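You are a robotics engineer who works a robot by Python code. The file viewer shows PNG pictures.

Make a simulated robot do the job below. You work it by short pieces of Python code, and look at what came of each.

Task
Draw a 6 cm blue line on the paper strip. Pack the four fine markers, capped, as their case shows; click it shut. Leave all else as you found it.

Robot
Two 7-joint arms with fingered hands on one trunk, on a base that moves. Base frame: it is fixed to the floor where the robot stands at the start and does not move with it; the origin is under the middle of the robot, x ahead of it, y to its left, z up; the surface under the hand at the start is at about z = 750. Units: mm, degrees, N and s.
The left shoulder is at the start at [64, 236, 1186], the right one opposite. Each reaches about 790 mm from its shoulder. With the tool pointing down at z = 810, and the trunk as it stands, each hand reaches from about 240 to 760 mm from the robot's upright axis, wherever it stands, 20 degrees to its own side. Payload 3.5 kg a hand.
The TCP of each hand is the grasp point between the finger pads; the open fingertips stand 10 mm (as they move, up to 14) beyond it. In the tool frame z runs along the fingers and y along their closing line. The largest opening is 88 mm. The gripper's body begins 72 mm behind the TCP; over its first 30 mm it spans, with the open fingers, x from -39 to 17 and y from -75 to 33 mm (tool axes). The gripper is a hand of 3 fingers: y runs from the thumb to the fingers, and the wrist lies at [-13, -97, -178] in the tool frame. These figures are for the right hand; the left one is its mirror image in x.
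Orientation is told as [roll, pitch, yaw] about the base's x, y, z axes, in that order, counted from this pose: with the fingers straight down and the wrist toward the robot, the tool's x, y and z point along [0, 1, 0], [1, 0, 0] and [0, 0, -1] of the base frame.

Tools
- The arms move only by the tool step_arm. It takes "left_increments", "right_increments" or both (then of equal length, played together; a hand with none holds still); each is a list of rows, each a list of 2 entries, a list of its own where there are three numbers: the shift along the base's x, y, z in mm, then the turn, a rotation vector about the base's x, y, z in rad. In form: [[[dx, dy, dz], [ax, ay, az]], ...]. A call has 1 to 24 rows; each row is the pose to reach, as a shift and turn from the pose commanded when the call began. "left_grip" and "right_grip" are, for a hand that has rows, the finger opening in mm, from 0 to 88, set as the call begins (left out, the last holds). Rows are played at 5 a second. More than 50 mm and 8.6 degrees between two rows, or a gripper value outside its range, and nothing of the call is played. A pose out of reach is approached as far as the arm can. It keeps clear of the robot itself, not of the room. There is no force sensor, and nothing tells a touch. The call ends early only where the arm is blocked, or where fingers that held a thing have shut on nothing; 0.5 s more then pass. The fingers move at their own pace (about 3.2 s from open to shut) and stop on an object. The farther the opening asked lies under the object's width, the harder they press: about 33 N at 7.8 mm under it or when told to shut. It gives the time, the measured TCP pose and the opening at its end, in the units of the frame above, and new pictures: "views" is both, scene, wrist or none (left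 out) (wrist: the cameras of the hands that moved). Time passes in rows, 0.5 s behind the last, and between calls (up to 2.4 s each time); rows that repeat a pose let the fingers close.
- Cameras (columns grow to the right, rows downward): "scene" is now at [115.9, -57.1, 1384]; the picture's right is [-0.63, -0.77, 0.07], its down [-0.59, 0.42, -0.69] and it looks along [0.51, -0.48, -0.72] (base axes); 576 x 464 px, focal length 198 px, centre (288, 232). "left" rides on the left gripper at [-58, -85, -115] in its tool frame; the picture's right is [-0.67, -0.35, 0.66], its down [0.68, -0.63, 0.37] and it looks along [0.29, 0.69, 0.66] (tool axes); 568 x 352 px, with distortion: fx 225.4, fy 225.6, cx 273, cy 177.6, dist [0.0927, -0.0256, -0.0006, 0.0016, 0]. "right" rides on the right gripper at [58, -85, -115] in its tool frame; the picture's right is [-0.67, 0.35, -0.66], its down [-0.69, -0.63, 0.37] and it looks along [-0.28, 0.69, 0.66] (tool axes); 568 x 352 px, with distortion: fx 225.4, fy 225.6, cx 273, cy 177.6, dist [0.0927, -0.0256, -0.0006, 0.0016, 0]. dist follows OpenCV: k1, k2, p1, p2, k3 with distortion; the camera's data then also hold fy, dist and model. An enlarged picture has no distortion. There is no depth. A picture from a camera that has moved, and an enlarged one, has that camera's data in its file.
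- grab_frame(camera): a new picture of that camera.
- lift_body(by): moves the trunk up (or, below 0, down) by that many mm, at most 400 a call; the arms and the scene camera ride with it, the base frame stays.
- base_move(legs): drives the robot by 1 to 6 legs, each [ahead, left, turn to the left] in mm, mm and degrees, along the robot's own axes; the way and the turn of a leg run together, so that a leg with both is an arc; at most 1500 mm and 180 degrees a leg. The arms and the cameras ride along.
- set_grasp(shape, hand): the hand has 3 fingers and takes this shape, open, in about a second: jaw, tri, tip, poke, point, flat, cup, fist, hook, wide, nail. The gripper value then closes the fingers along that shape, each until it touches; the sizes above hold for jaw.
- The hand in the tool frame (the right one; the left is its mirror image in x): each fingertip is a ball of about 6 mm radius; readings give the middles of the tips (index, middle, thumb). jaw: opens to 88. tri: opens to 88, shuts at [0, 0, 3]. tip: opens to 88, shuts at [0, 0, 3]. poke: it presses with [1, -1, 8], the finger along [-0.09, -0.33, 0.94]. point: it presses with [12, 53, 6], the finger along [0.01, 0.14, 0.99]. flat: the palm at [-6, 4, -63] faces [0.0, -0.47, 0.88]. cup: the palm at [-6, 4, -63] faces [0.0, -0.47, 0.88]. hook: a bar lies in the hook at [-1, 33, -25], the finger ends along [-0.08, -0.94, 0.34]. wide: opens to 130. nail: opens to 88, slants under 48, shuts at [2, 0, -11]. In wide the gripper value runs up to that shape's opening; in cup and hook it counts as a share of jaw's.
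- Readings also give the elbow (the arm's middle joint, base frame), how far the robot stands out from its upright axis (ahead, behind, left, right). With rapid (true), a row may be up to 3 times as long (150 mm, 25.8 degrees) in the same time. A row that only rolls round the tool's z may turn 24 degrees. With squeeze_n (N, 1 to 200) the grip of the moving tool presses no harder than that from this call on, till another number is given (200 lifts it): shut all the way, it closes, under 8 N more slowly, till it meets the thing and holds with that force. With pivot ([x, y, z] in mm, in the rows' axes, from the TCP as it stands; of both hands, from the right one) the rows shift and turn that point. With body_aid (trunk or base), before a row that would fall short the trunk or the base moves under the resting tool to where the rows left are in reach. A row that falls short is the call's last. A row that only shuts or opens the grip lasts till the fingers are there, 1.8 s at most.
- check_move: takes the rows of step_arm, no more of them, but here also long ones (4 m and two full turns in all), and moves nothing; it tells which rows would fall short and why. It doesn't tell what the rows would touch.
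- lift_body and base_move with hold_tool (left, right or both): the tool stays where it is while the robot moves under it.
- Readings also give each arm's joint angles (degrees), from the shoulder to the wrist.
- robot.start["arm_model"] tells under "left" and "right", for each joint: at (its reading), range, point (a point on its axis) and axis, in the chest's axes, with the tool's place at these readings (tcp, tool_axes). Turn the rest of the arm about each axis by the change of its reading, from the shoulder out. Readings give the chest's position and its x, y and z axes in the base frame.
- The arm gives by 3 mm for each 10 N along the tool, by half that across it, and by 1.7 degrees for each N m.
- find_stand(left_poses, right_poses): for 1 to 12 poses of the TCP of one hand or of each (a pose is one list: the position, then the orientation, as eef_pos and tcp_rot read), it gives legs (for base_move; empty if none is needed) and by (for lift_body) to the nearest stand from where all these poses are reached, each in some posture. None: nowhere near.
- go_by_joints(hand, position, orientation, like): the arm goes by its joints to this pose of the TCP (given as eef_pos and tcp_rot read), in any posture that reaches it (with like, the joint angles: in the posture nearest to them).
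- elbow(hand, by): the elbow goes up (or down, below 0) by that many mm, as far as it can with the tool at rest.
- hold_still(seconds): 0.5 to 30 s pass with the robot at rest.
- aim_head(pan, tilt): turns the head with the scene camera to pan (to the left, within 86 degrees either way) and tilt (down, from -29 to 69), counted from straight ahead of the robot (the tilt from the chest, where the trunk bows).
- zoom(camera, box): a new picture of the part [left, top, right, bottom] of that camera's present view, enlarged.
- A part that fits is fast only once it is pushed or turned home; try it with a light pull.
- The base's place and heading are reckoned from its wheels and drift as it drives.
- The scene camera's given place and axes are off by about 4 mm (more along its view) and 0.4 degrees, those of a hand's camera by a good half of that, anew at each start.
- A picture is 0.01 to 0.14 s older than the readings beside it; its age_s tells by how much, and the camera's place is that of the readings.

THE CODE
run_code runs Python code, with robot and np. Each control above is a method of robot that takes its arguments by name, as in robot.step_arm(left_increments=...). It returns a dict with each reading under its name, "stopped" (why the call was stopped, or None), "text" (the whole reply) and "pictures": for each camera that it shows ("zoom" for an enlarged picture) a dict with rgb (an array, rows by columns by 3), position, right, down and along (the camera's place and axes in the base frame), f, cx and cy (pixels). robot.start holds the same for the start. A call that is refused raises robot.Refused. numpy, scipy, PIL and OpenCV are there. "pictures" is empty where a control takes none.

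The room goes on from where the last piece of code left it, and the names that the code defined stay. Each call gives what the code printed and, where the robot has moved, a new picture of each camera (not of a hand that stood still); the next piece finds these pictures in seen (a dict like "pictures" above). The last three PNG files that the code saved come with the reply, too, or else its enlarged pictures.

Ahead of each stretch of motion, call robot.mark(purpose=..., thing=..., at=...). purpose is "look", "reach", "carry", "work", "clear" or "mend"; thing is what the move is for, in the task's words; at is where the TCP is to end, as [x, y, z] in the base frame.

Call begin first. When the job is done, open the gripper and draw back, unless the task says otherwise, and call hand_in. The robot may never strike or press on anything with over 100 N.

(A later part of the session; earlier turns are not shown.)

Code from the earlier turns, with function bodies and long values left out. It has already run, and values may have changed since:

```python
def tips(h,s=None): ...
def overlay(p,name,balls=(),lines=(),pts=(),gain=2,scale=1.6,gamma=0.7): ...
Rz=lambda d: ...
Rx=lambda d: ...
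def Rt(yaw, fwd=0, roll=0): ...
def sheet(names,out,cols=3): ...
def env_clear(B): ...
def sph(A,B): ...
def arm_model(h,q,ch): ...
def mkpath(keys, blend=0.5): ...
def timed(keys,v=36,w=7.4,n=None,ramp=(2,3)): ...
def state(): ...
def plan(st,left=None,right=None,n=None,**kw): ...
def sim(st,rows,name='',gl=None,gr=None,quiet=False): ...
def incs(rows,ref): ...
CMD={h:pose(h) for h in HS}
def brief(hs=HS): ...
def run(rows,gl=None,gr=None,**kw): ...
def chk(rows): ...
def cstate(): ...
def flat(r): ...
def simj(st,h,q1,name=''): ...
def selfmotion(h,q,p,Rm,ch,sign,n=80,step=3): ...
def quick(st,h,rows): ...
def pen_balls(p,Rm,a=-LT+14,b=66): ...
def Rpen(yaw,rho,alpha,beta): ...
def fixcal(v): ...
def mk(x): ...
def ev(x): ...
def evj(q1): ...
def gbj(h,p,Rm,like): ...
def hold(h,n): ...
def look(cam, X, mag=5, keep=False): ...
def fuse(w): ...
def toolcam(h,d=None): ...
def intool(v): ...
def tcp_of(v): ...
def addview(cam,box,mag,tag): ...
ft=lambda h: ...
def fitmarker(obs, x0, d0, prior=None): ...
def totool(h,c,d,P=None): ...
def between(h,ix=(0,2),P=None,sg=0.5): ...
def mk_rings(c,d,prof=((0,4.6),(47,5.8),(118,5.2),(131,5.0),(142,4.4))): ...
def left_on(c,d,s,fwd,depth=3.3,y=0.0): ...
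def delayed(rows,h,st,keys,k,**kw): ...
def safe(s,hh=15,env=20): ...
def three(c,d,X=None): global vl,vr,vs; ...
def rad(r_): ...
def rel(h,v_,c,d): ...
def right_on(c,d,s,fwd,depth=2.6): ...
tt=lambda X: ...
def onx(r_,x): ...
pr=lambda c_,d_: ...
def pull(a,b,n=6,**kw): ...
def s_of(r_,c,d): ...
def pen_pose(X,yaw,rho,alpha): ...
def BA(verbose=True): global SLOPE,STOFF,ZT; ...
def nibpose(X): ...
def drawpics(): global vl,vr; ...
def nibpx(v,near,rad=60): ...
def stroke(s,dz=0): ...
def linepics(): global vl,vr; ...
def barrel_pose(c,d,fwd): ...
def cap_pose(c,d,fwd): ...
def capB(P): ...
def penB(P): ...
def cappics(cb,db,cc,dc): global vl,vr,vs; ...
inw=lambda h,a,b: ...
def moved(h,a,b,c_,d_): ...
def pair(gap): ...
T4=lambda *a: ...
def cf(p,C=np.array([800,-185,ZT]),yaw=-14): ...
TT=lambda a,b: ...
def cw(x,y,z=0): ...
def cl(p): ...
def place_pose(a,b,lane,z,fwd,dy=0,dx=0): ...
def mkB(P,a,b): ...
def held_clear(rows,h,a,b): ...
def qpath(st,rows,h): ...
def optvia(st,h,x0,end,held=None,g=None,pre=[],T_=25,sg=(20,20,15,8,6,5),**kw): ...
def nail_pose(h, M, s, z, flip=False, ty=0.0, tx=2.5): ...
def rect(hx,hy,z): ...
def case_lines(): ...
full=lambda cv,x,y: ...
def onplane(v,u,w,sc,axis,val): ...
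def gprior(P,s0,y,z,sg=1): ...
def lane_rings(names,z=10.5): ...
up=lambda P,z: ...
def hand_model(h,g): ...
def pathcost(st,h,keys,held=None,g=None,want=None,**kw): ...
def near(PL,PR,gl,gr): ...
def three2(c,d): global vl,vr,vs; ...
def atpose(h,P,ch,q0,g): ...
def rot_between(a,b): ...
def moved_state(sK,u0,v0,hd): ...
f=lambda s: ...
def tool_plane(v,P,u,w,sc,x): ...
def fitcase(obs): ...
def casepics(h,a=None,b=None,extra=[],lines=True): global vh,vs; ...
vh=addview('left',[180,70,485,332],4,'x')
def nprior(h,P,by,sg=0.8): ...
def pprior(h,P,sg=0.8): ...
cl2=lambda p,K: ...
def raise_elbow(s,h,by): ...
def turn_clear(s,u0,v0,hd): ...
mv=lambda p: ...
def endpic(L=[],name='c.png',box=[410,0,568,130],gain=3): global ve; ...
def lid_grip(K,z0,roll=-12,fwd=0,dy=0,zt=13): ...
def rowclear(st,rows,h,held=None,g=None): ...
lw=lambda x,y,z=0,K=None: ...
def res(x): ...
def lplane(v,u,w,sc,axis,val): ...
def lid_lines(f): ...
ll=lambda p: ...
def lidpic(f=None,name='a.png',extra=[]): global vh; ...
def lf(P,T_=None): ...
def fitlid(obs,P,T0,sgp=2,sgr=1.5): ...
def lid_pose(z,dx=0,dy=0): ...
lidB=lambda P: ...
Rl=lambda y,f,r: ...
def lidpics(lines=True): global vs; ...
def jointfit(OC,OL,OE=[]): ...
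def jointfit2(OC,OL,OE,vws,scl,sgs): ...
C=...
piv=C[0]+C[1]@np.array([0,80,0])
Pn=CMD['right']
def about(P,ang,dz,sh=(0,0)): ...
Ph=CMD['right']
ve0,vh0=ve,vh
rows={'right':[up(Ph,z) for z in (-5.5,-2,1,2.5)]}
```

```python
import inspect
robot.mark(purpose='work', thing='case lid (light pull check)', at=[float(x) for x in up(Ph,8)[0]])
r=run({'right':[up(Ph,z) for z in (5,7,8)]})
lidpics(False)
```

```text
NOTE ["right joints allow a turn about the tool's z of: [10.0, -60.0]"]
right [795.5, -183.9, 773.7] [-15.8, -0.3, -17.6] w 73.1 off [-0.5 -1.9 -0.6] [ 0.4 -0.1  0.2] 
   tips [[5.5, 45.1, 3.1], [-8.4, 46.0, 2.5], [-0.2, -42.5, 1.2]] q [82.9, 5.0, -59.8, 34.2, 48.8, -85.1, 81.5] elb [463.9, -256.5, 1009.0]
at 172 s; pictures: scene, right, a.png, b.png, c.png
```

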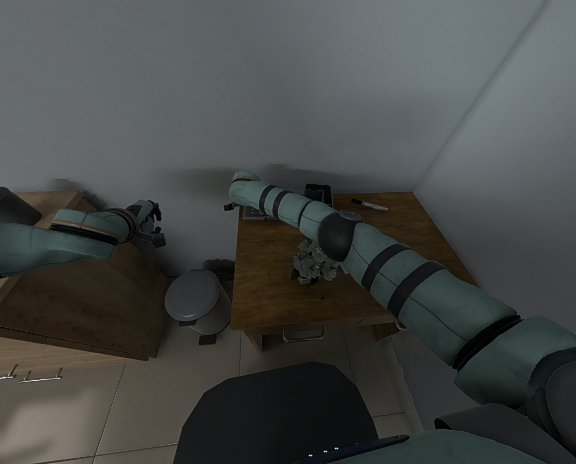

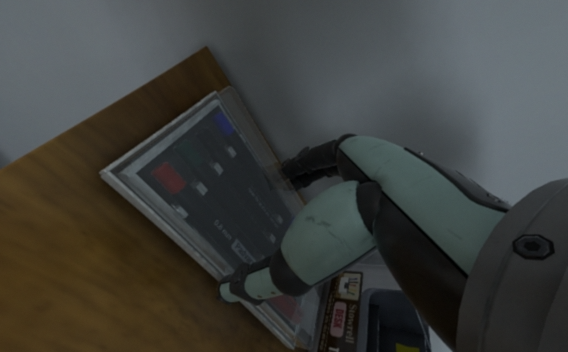

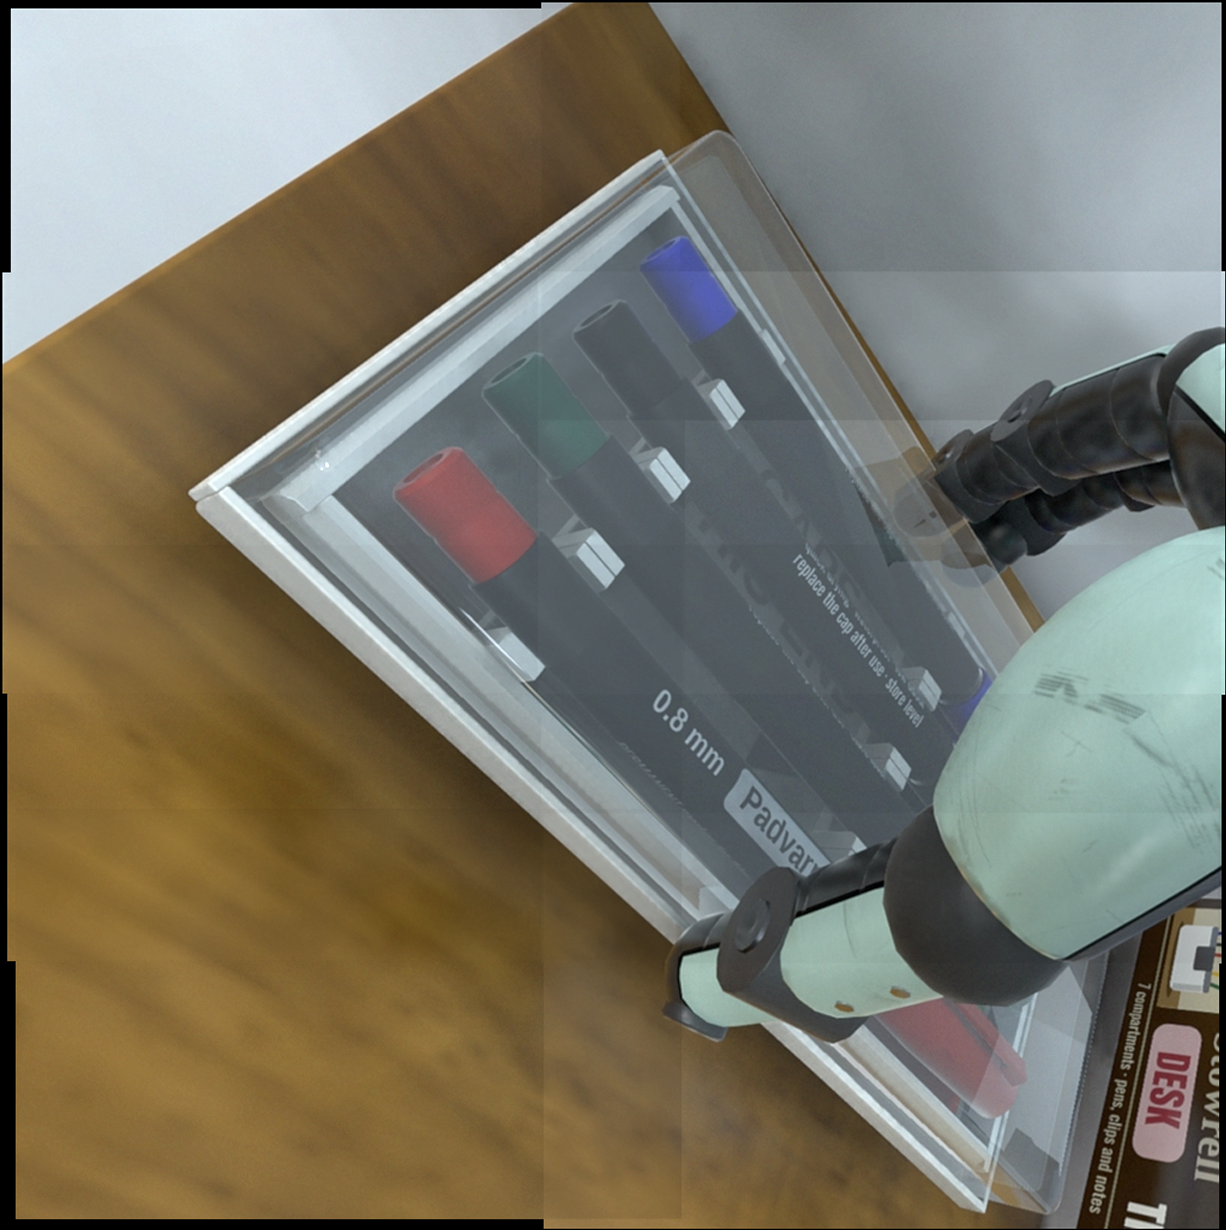

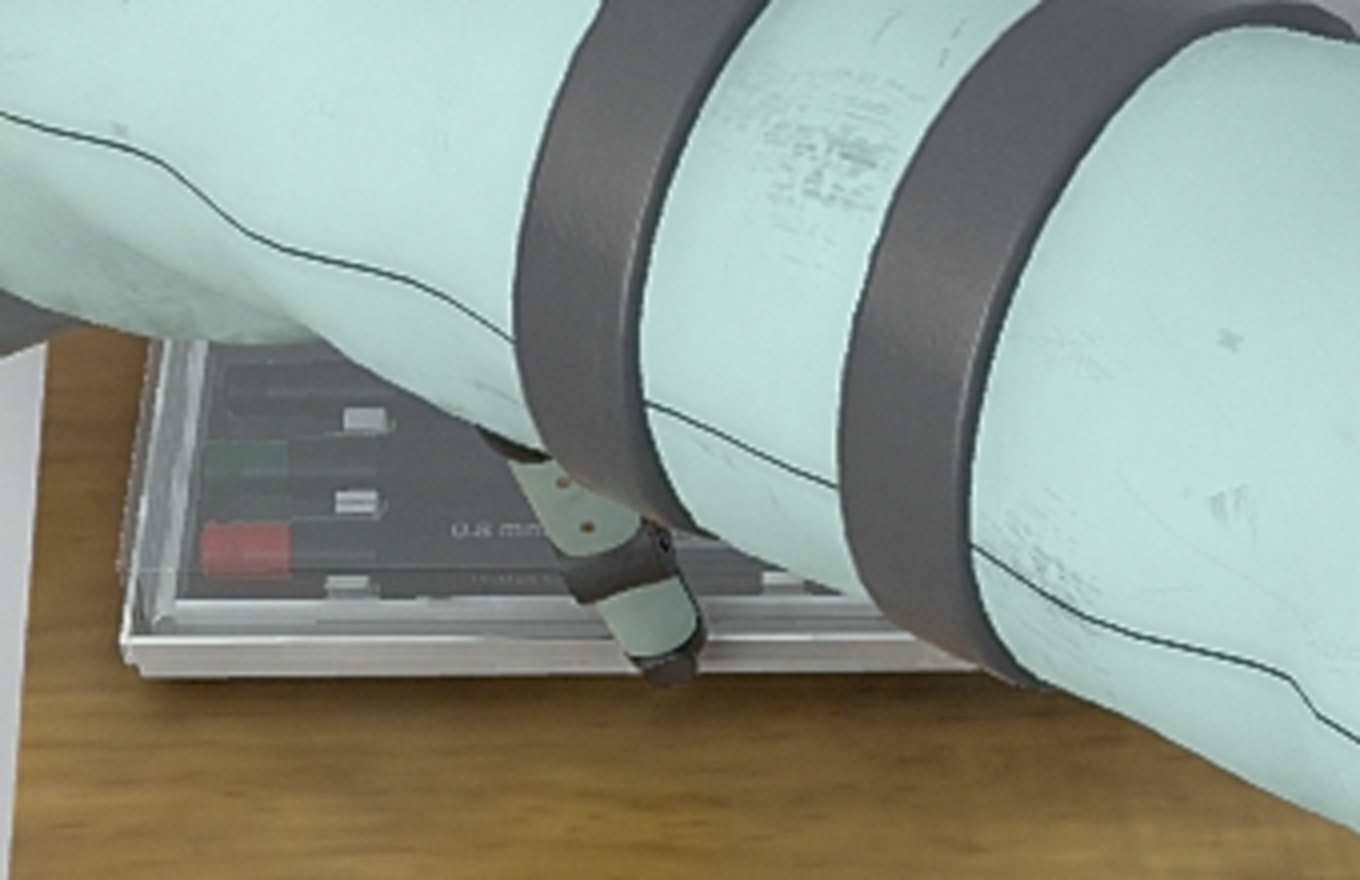

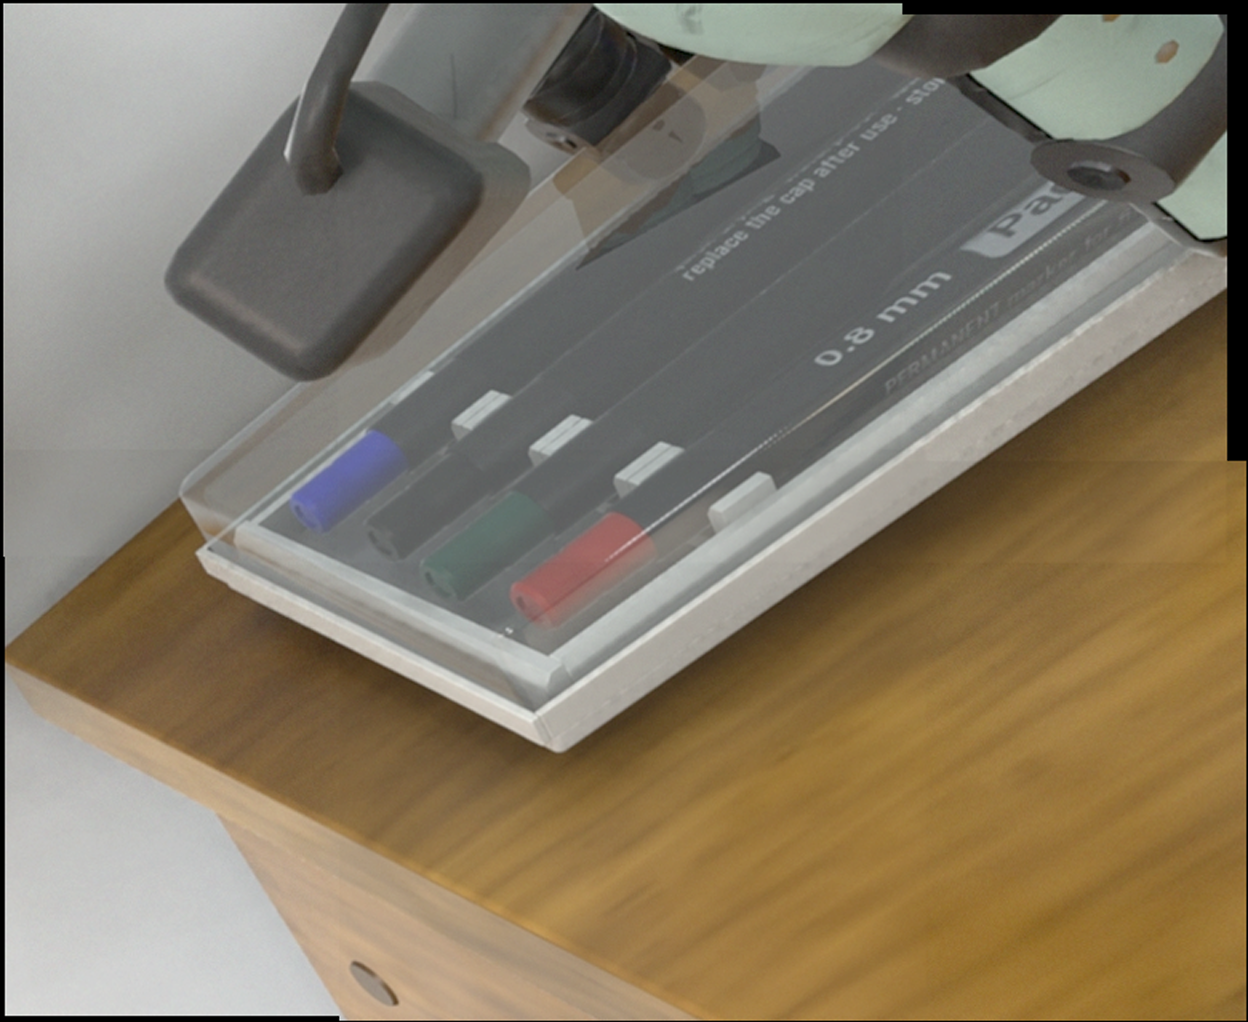

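```python
from PIL import Image
overlay(ve0,'e0.png',scale=1.6,gain=2.4)
overlay(ve,'e1.png',scale=1.6,gain=2.4)
overlay(vh0,'h0.png',scale=1.2,gain=2.2,gamma=0.9)
overlay(vh,'h1.png',scale=1.2,gain=2.2,gamma=0.9)
A=Image.open('e0.png').crop((100,400,800,850)); B=Image.open('e1.png').crop((100,400,800,850))
W=Image.new('RGB',(1400,450)); W.paste(A,(0,0)); W.paste(B,(700,0)); 
A2=Image.open('h0.png').crop((150,100,850,800)); B2=Image.open('h1.png').crop((150,100,850,800))
W2=Image.new('RGB',(1400,700)); W2.paste(A2,(0,0)); W2.paste(B2,(700,0))
A3=Image.open('h0.png').crop((750,900,1150,1230)).resize((800,660)); B3=Image.open('h1.png').crop((750,900,1150,1230)).resize((800,660))
W3=Image.new('RGB',(1600,660)); W3.paste(A3,(0,0)); W3.paste(B3,(800,0))
W.save('a.png'); W2.save('b.png'); W3.save('c.png')
```

```text
at 172 s; pictures: a.png, b.png, c.png
```

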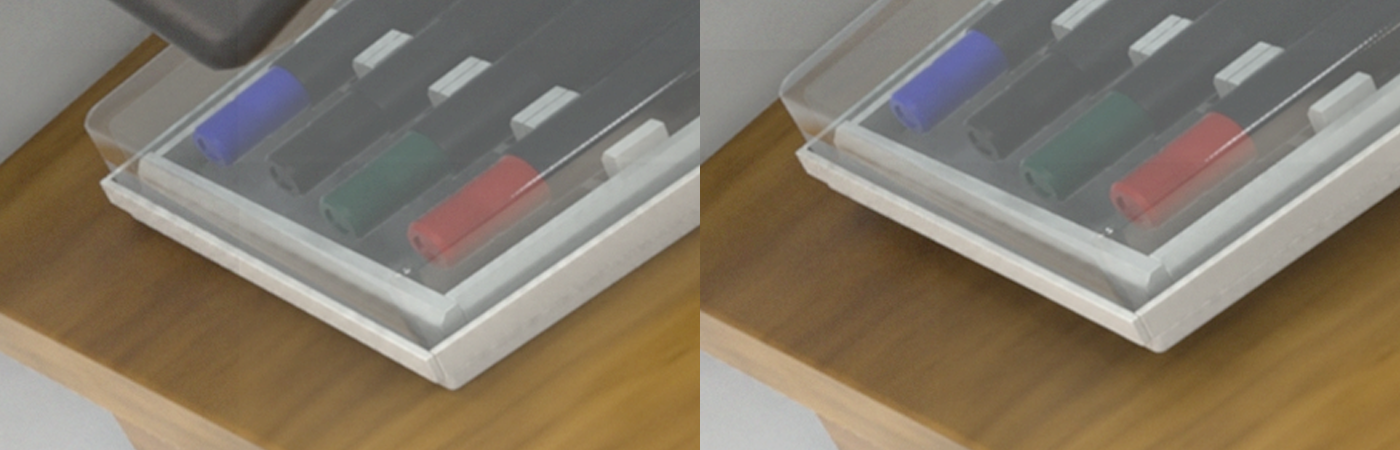

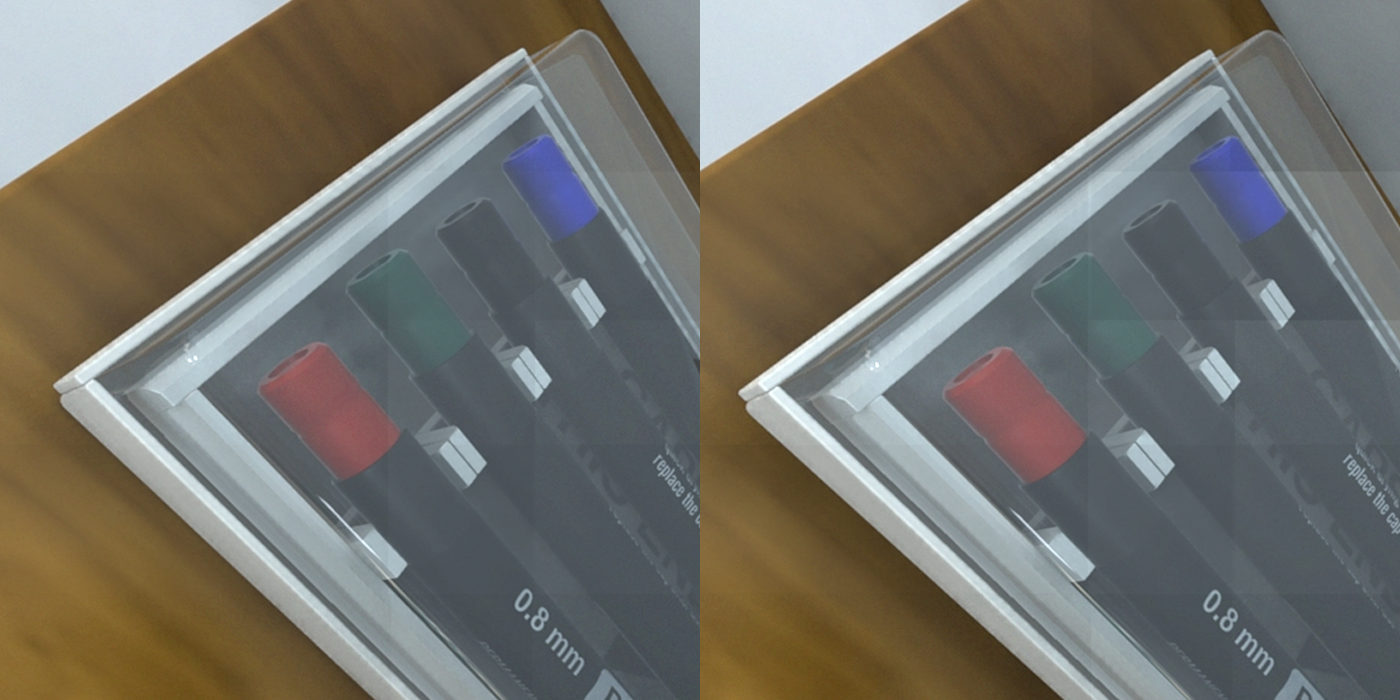

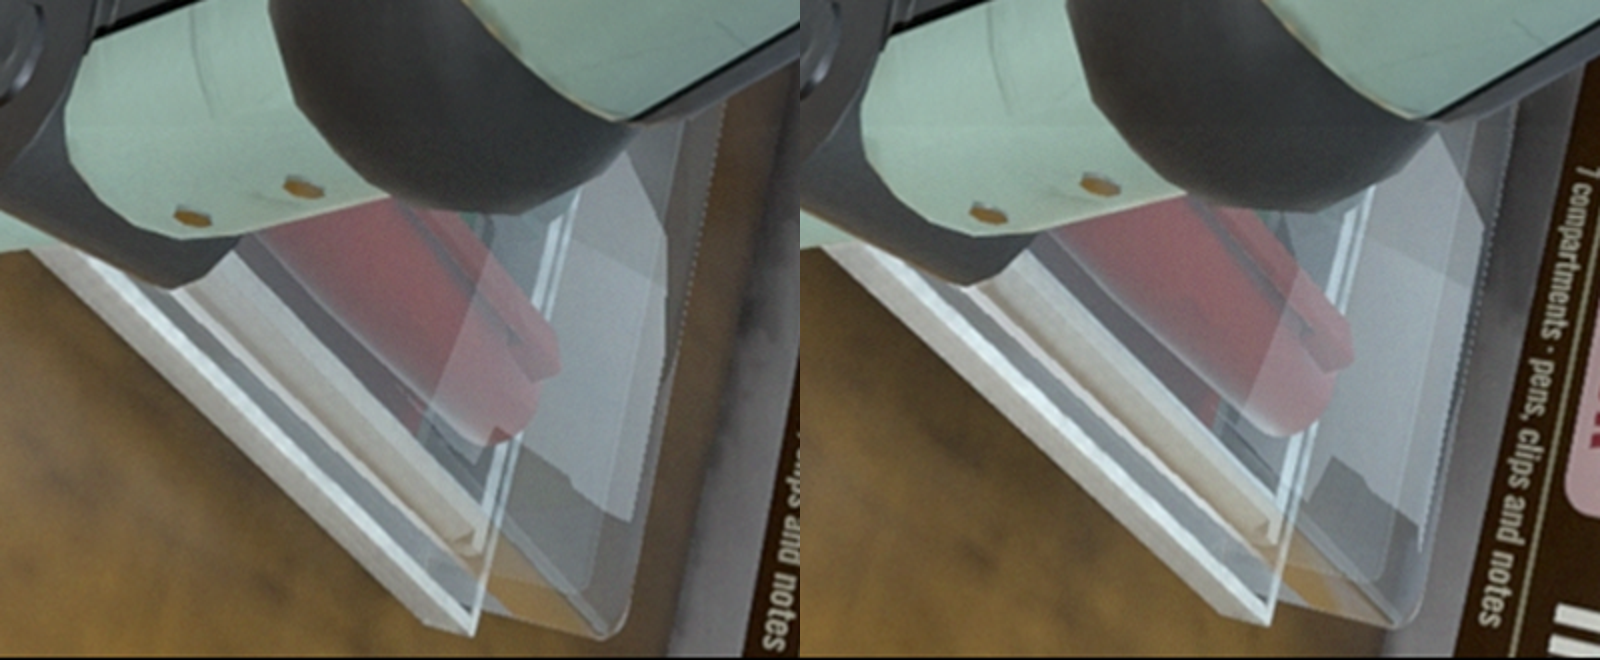

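```python
st=cstate()
rowsD={'right':[up(Ph,z) for z in (5,2,0,-1.2)]}
s1=sim(st,rowsD,'down')
Pd=up(Ph,-1.2)
s1['g']['right']=88
K=[up(Ph,45),(Ph[0]+np.array([-15,10,130]),Ph[1]),(Ph[0]+np.array([-90,45,215]),Ph[1])]
rowsU=plan(s1,right=K)
s2=sim(s1,rowsU,'up')
rowclear(s1,rowsU,'right')
print([p[0].round(0).tolist() for p in rowsU['right']])
chk(rowsU)
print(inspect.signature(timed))
```

```text
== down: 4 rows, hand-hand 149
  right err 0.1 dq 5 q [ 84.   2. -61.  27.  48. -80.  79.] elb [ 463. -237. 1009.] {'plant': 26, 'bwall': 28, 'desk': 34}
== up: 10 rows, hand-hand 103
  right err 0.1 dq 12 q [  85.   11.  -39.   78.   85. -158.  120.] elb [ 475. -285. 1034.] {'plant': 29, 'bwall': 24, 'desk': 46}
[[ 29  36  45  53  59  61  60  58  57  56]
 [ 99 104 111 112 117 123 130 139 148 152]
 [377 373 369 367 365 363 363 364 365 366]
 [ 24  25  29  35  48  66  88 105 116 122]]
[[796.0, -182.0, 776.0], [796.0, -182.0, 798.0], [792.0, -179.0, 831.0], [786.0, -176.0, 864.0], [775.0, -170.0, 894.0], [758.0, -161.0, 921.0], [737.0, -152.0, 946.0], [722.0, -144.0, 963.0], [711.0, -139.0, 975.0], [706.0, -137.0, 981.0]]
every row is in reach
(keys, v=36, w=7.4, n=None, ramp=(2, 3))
at 172 s; pictures: scene
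```

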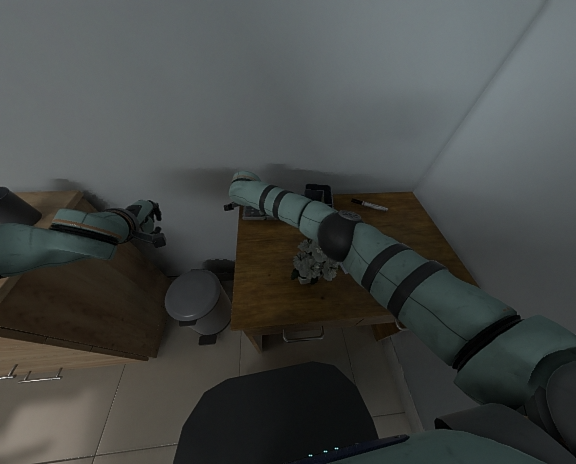

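```python
robot.mark(purpose='carry', thing='shut marker case', at=[float(x) for x in Pd[0]])
r=run(rowsD)
endpic(gain=2.4)
st=cstate(); st['g']['right']=88
for fwd in (15,25,35):
    K=[up(Ph,45),(Ph[0]+np.array([-12,5,115]),Rt(-17.6,fwd*0.45,-15.8)),(Ph[0]+np.array([-60,20,200]),Rt(-17.6,fwd,-15.8))]
    print(np.abs(Rt(-17.6,0,-15.8)-Ph[1]).max(), np.abs(Rt(-17.6,0,15.8)-Ph[1]).max())
    rowsU=plan(st,right=K); s2=sim(st,rowsU,'up'); rowclear(st,rowsU,'right')
```

```text
NOTE ["right joints allow a turn about the tool's z of: [0.0, -60.0]"]
right [795.9, -182.9, 765.8] [-15.9, -0.5, -17.7] w 73.1 off [-0.1 -0.9  0.7] [ 0.3 -0.3  0.1] 
   tips [[5.5, 45.1, 3.1], [-8.4, 46.0, 2.5], [-0.2, -42.5, 1.2]] q [82.9, 3.7, -60.3, 31.5, 48.0, -82.8, 80.6] elb [463.9, -249.7, 1007.0]
0.008445042947814896 0.5519519185918254
== up: 9 rows, hand-hand 101
  right err 0.1 dq 10 q [  81.   19.  -48.   86.   61. -133.  105.] elb [ 471. -328. 1021.] {'plant': 27, 'bwall': 24, 'desk': 46}
[[ 27  34  40  46  51  55  57  57  58]
 [ 99 104 111 108 110 119 130 139 144]
 [376 373 367 362 358 355 354 353 353]
 [ 24  25  29  38  51  68  81  89  94]]
0.008445042947814896 0.5519519185918254
== up: 9 rows, hand-hand 89
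  right err 0.2 dq 12 q [  79.   21.  -53.   92.   50. -128.  105.] elb [ 465. -343. 1012.] {'plant': 27, 'bwall': 24, 'desk': 46}
[[ 27  34  38  44  48  53  55  57  58]
 [ 99 104 111 108 108 115 125 133 137]
 [376 372 365 359 354 351 345 343 342]
 [ 24  25  30  40  53  69  82  91  96]]
0.008445042947814896 0.5519519185918254
== up: 9 rows, hand-hand 84
  right err 0.1 dq 13 q [  78.   24.  -59.   97.   39. -123.  106.] elb [ 460. -358. 1007.] {'plant': 27, 'bwall': 24, 'desk': 46}
[[ 27  34  37  40  43  47  50  52  53]
 [ 99 104 112 108 106 112 119 126 130]
 [376 372 364 357 352 339 332 328 327]
 [ 24  25  31  41  53  71  85  95 100]]
at 173 s; pictures: scene, right, c.png
```

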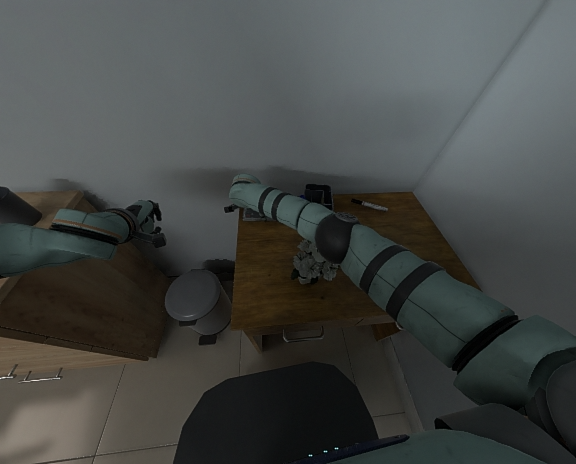

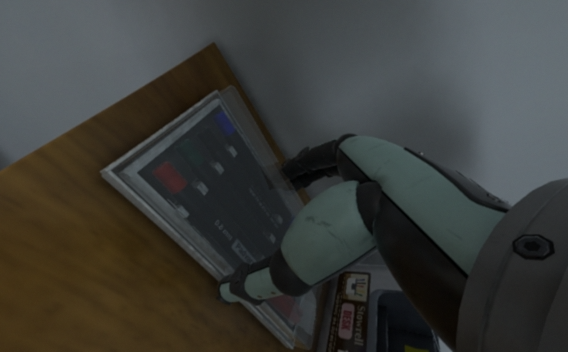

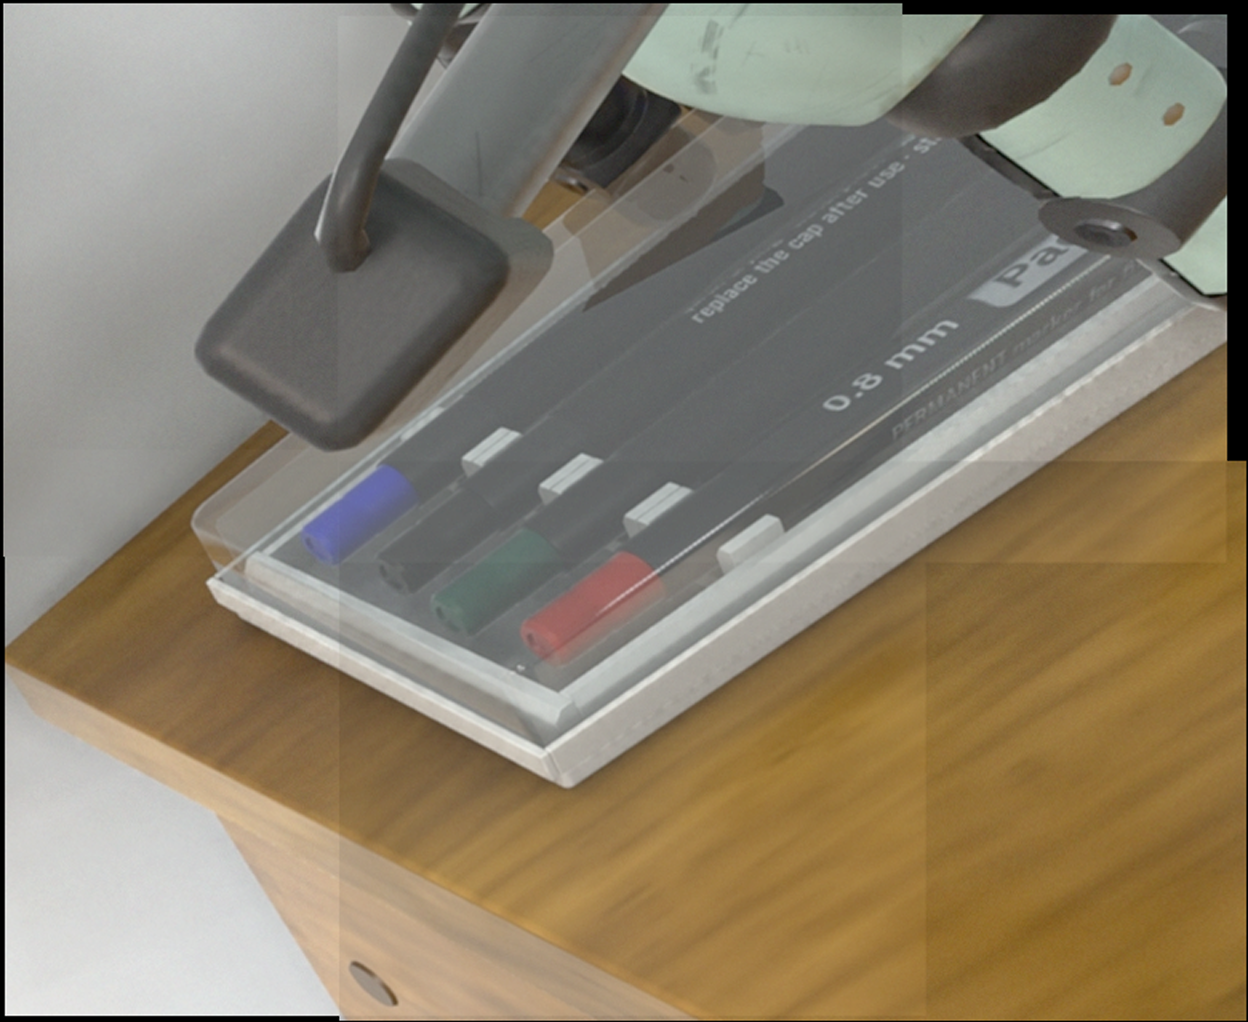

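```python
fwd=15
K=[up(Ph,45),(Ph[0]+np.array([-12,3,115]),Rt(-17.6,fwd*0.45,-15.8)),(Ph[0]+np.array([-60,10,205]),Rt(-17.6,fwd,-15.8))]
robot.mark(purpose='clear', thing='marker case', at=[float(x) for x in K[-1][0]])
r=run(hold('right',2),gr=88)
st=cstate()
print(st['g'])
if st['g']['right']>84:
    rowsU=plan(st,right=K); s2=sim(st,rowsU,'up'); rowclear(st,rowsU,'right')
    rowsU['left']=[CMD['left']]*len(rowsU['right'])
    s2=sim(st,rowsU,'up',gl=88)
    if s2['hh']>40 and min(s2['mins']['right'].values())>18 and min(s2['mins']['left'].values())>18:
        r=run(rowsU,gl=88)
```

```text
NOTE ["right joints allow a turn about the tool's z of: [0.0, -60.0]"]
right [795.2, -182.8, 763.5] [-15.8, -0.3, -17.6] w 79.6 off [-0.8 -0.8 -1.6] [ 0.4 -0.1  0.2] 
   tips [[4.4, 49.1, 2.2], [-9.9, 49.6, 3.2], [0.1, -51.1, 1.0]] q [82.9, 3.5, -60.4, 31.0, 47.9, -82.4, 80.5] elb [463.1, -249.0, 1003.9]
{'left': 15.7, 'right': 79.6}
at 176 s; pictures: scene, right
```

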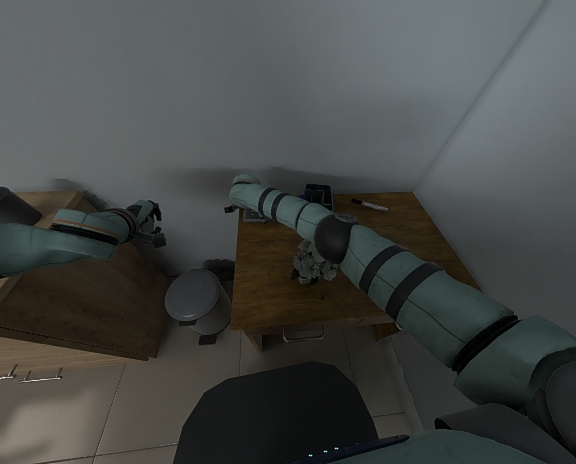

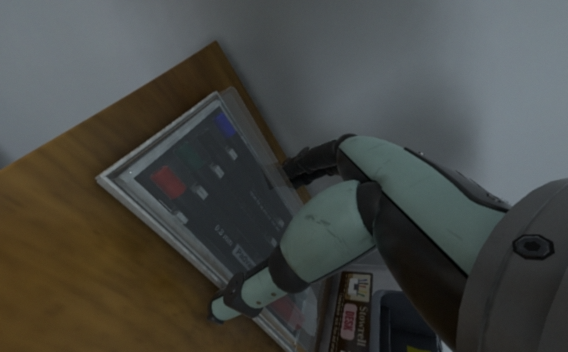

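```python
st=cstate(); st['g']['right']=88
rowsU=plan(st,right=K); rowclear(st,rowsU,'right')
rowsU['left']=[CMD['left']]*len(rowsU['right'])
s2=sim(st,rowsU,'up',gl=88)
if s2['hh']>40 and min(s2['mins']['right'].values())>18 and min(s2['mins']['left'].values())>18:
    r=run(rowsU,gl=88)
    endpic(gain=2.4)
    vs=look('scene',cw(0,0,15),6); overlay(vs,'b.png',scale=2.4,gain=1.8)
    vr=look('right',cw(0,0,15),3); overlay(vr,'a.png',scale=2.4,gain=2.2)
```

```text
[[ 26  34  40  46  52  58  60  62  62]
 [ 99 104 110 107 107 114 125 133 138]
 [376 372 366 361 356 353 352 351 350]
 [ 24  25  29  38  51  67  79  87  91]]
== up: 9 rows, hand-hand 111
  right err 0.2 dq 10 q [  81.   20.  -47.   87.   61. -134.  105.] elb [ 470. -336. 1023.] {'plant': 26, 'bwall': 24, 'desk': 47}
  left err 0.0 dq 1 q [ 83.  79. -82. 128.  50. -75. 113.] elb [ 464.  394. 1132.] {}
NOTE ["left joints allow a turn about the tool's z of: [40.0, -40.0]", "right joints allow a turn about the tool's z of: [60.0, -130.0]"]
right [736.0, -173.1, 970.7] [-16.5, -14.2, -13.2] w 78.3 off [ 0.  -1.1 -0.6] [-0.1  0.3  0.2] 
   tips [[4.4, 49.1, 2.2], [-9.9, 49.6, 3.2], [-0.2, -50.6, 1.1]] q [84.0, 22.3, -51.4, 87.1, 65.5, -132.5, 107.3] elb [468.8, -345.1, 1040.2]
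left [692.5, 106.0, 900.6] [0.0, -15.0, -6.7] w 83.2 off [-1.1 -0.5  0.5] [0. 0. 0.] 
   tips [[0.3, 49.6, 2.2], [7.2, -3.7, -40.3], [-0.1, -50.1, 0.7]] q [82.8, 80.1, -82.1, 128.5, 50.5, -75.1, 112.5] elb [458.9, 393.8, 1137.9]
at 184 s; pictures: scene, right, left, c.png, b.png, a.png
```

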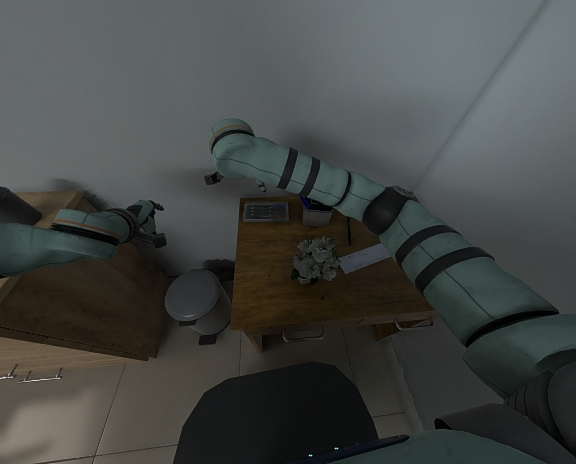

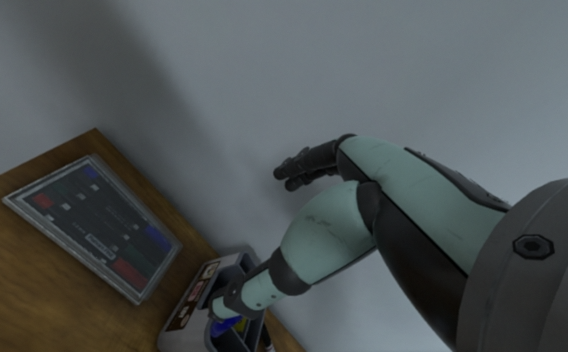

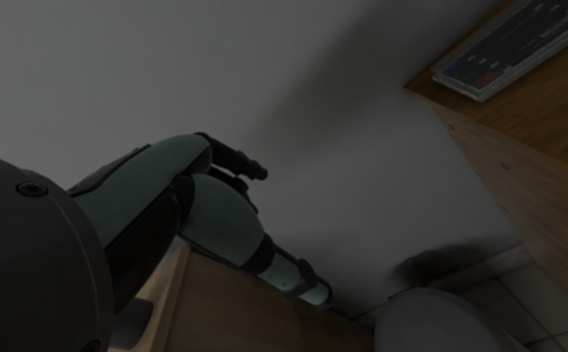

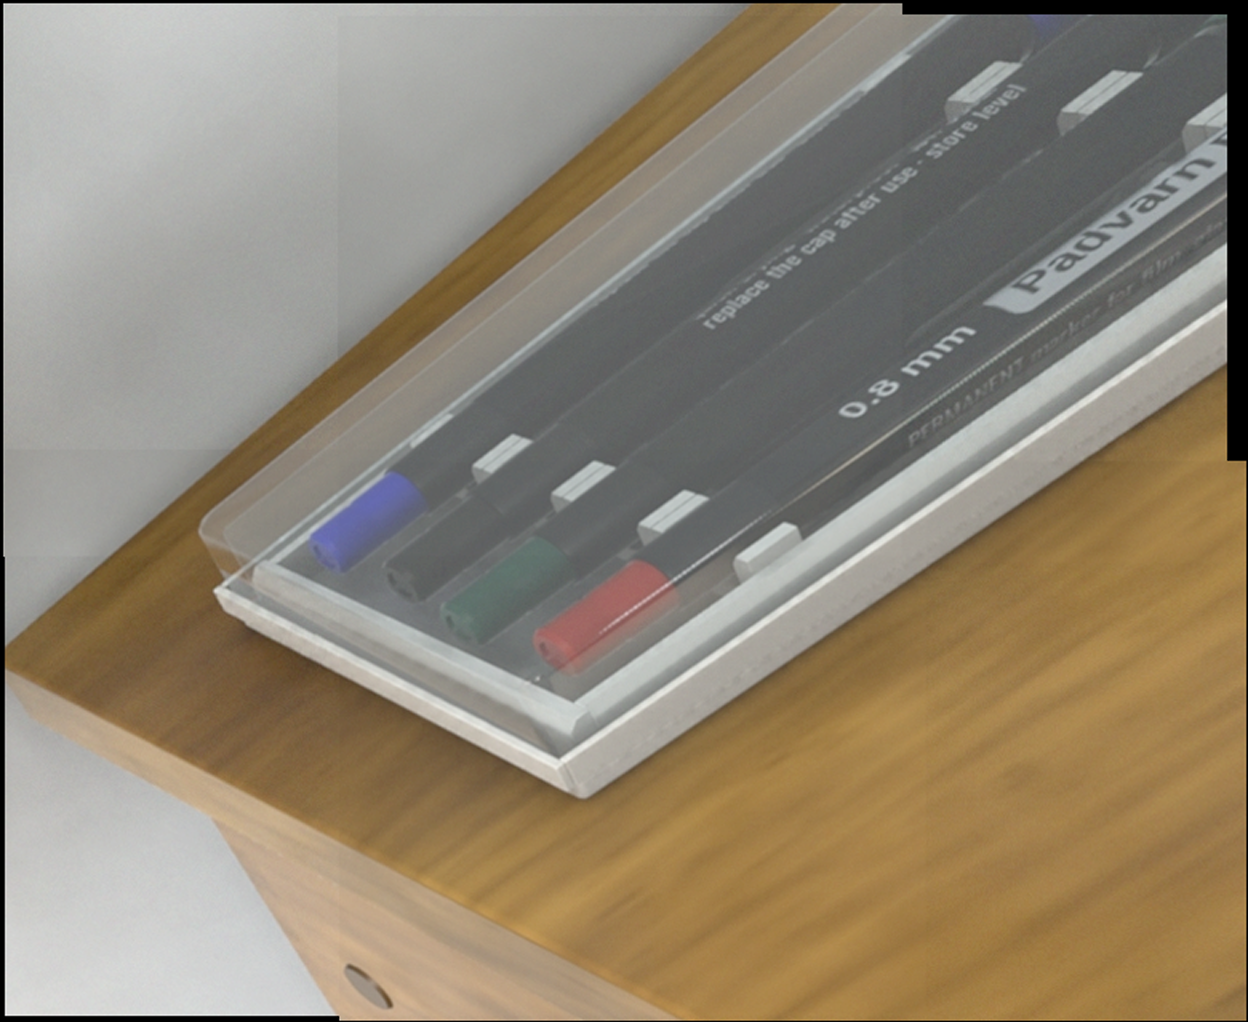

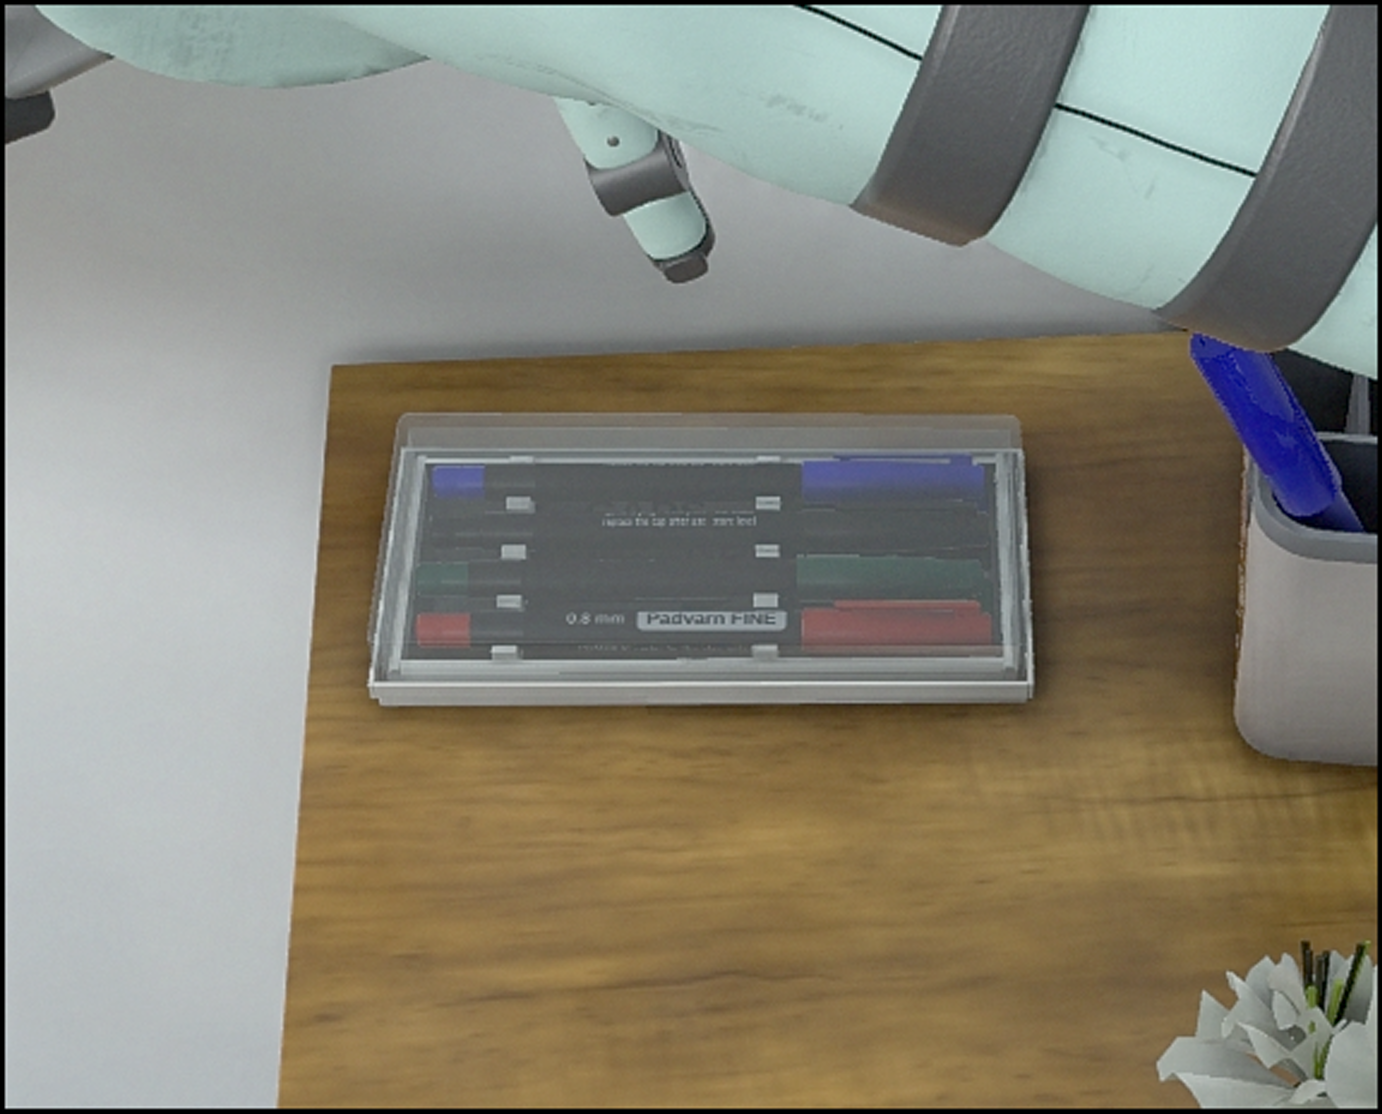

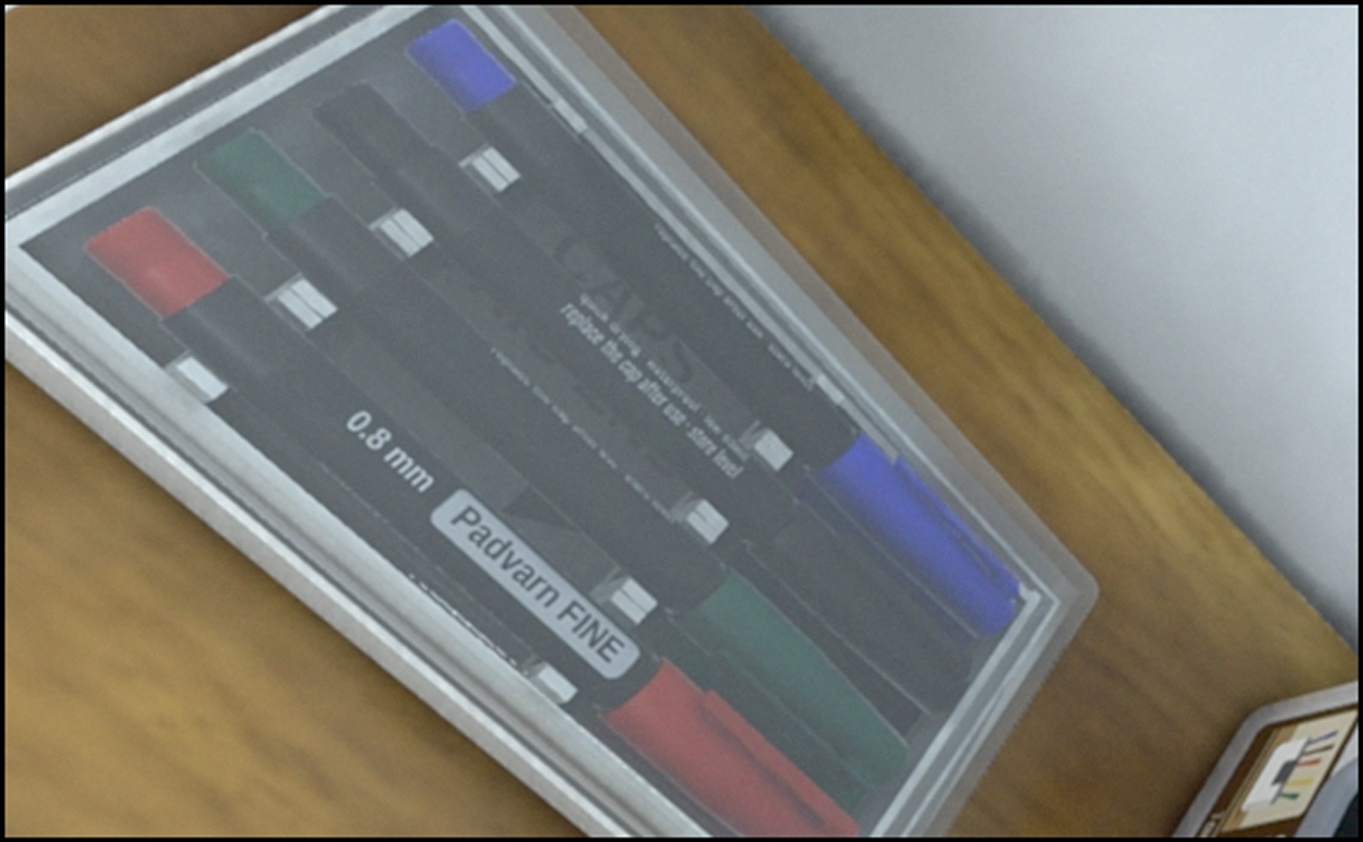

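```python
z1=robot.zoom(camera='scene',box=[320,222,410,294])['pictures']['zoom']; overlay(z1,'a.png',scale=2,gain=1.5)
z2=robot.zoom(camera='scene',box=[225,170,445,347])['pictures']['zoom']; overlay(z2,'b.png',scale=2,gain=1.8)
s0=robot.start['pictures']['scene']; overlay(s0,'c.png',scale=2,gain=1.8)
```

```text
at 187 s; pictures: a.png, b.png, c.png
```

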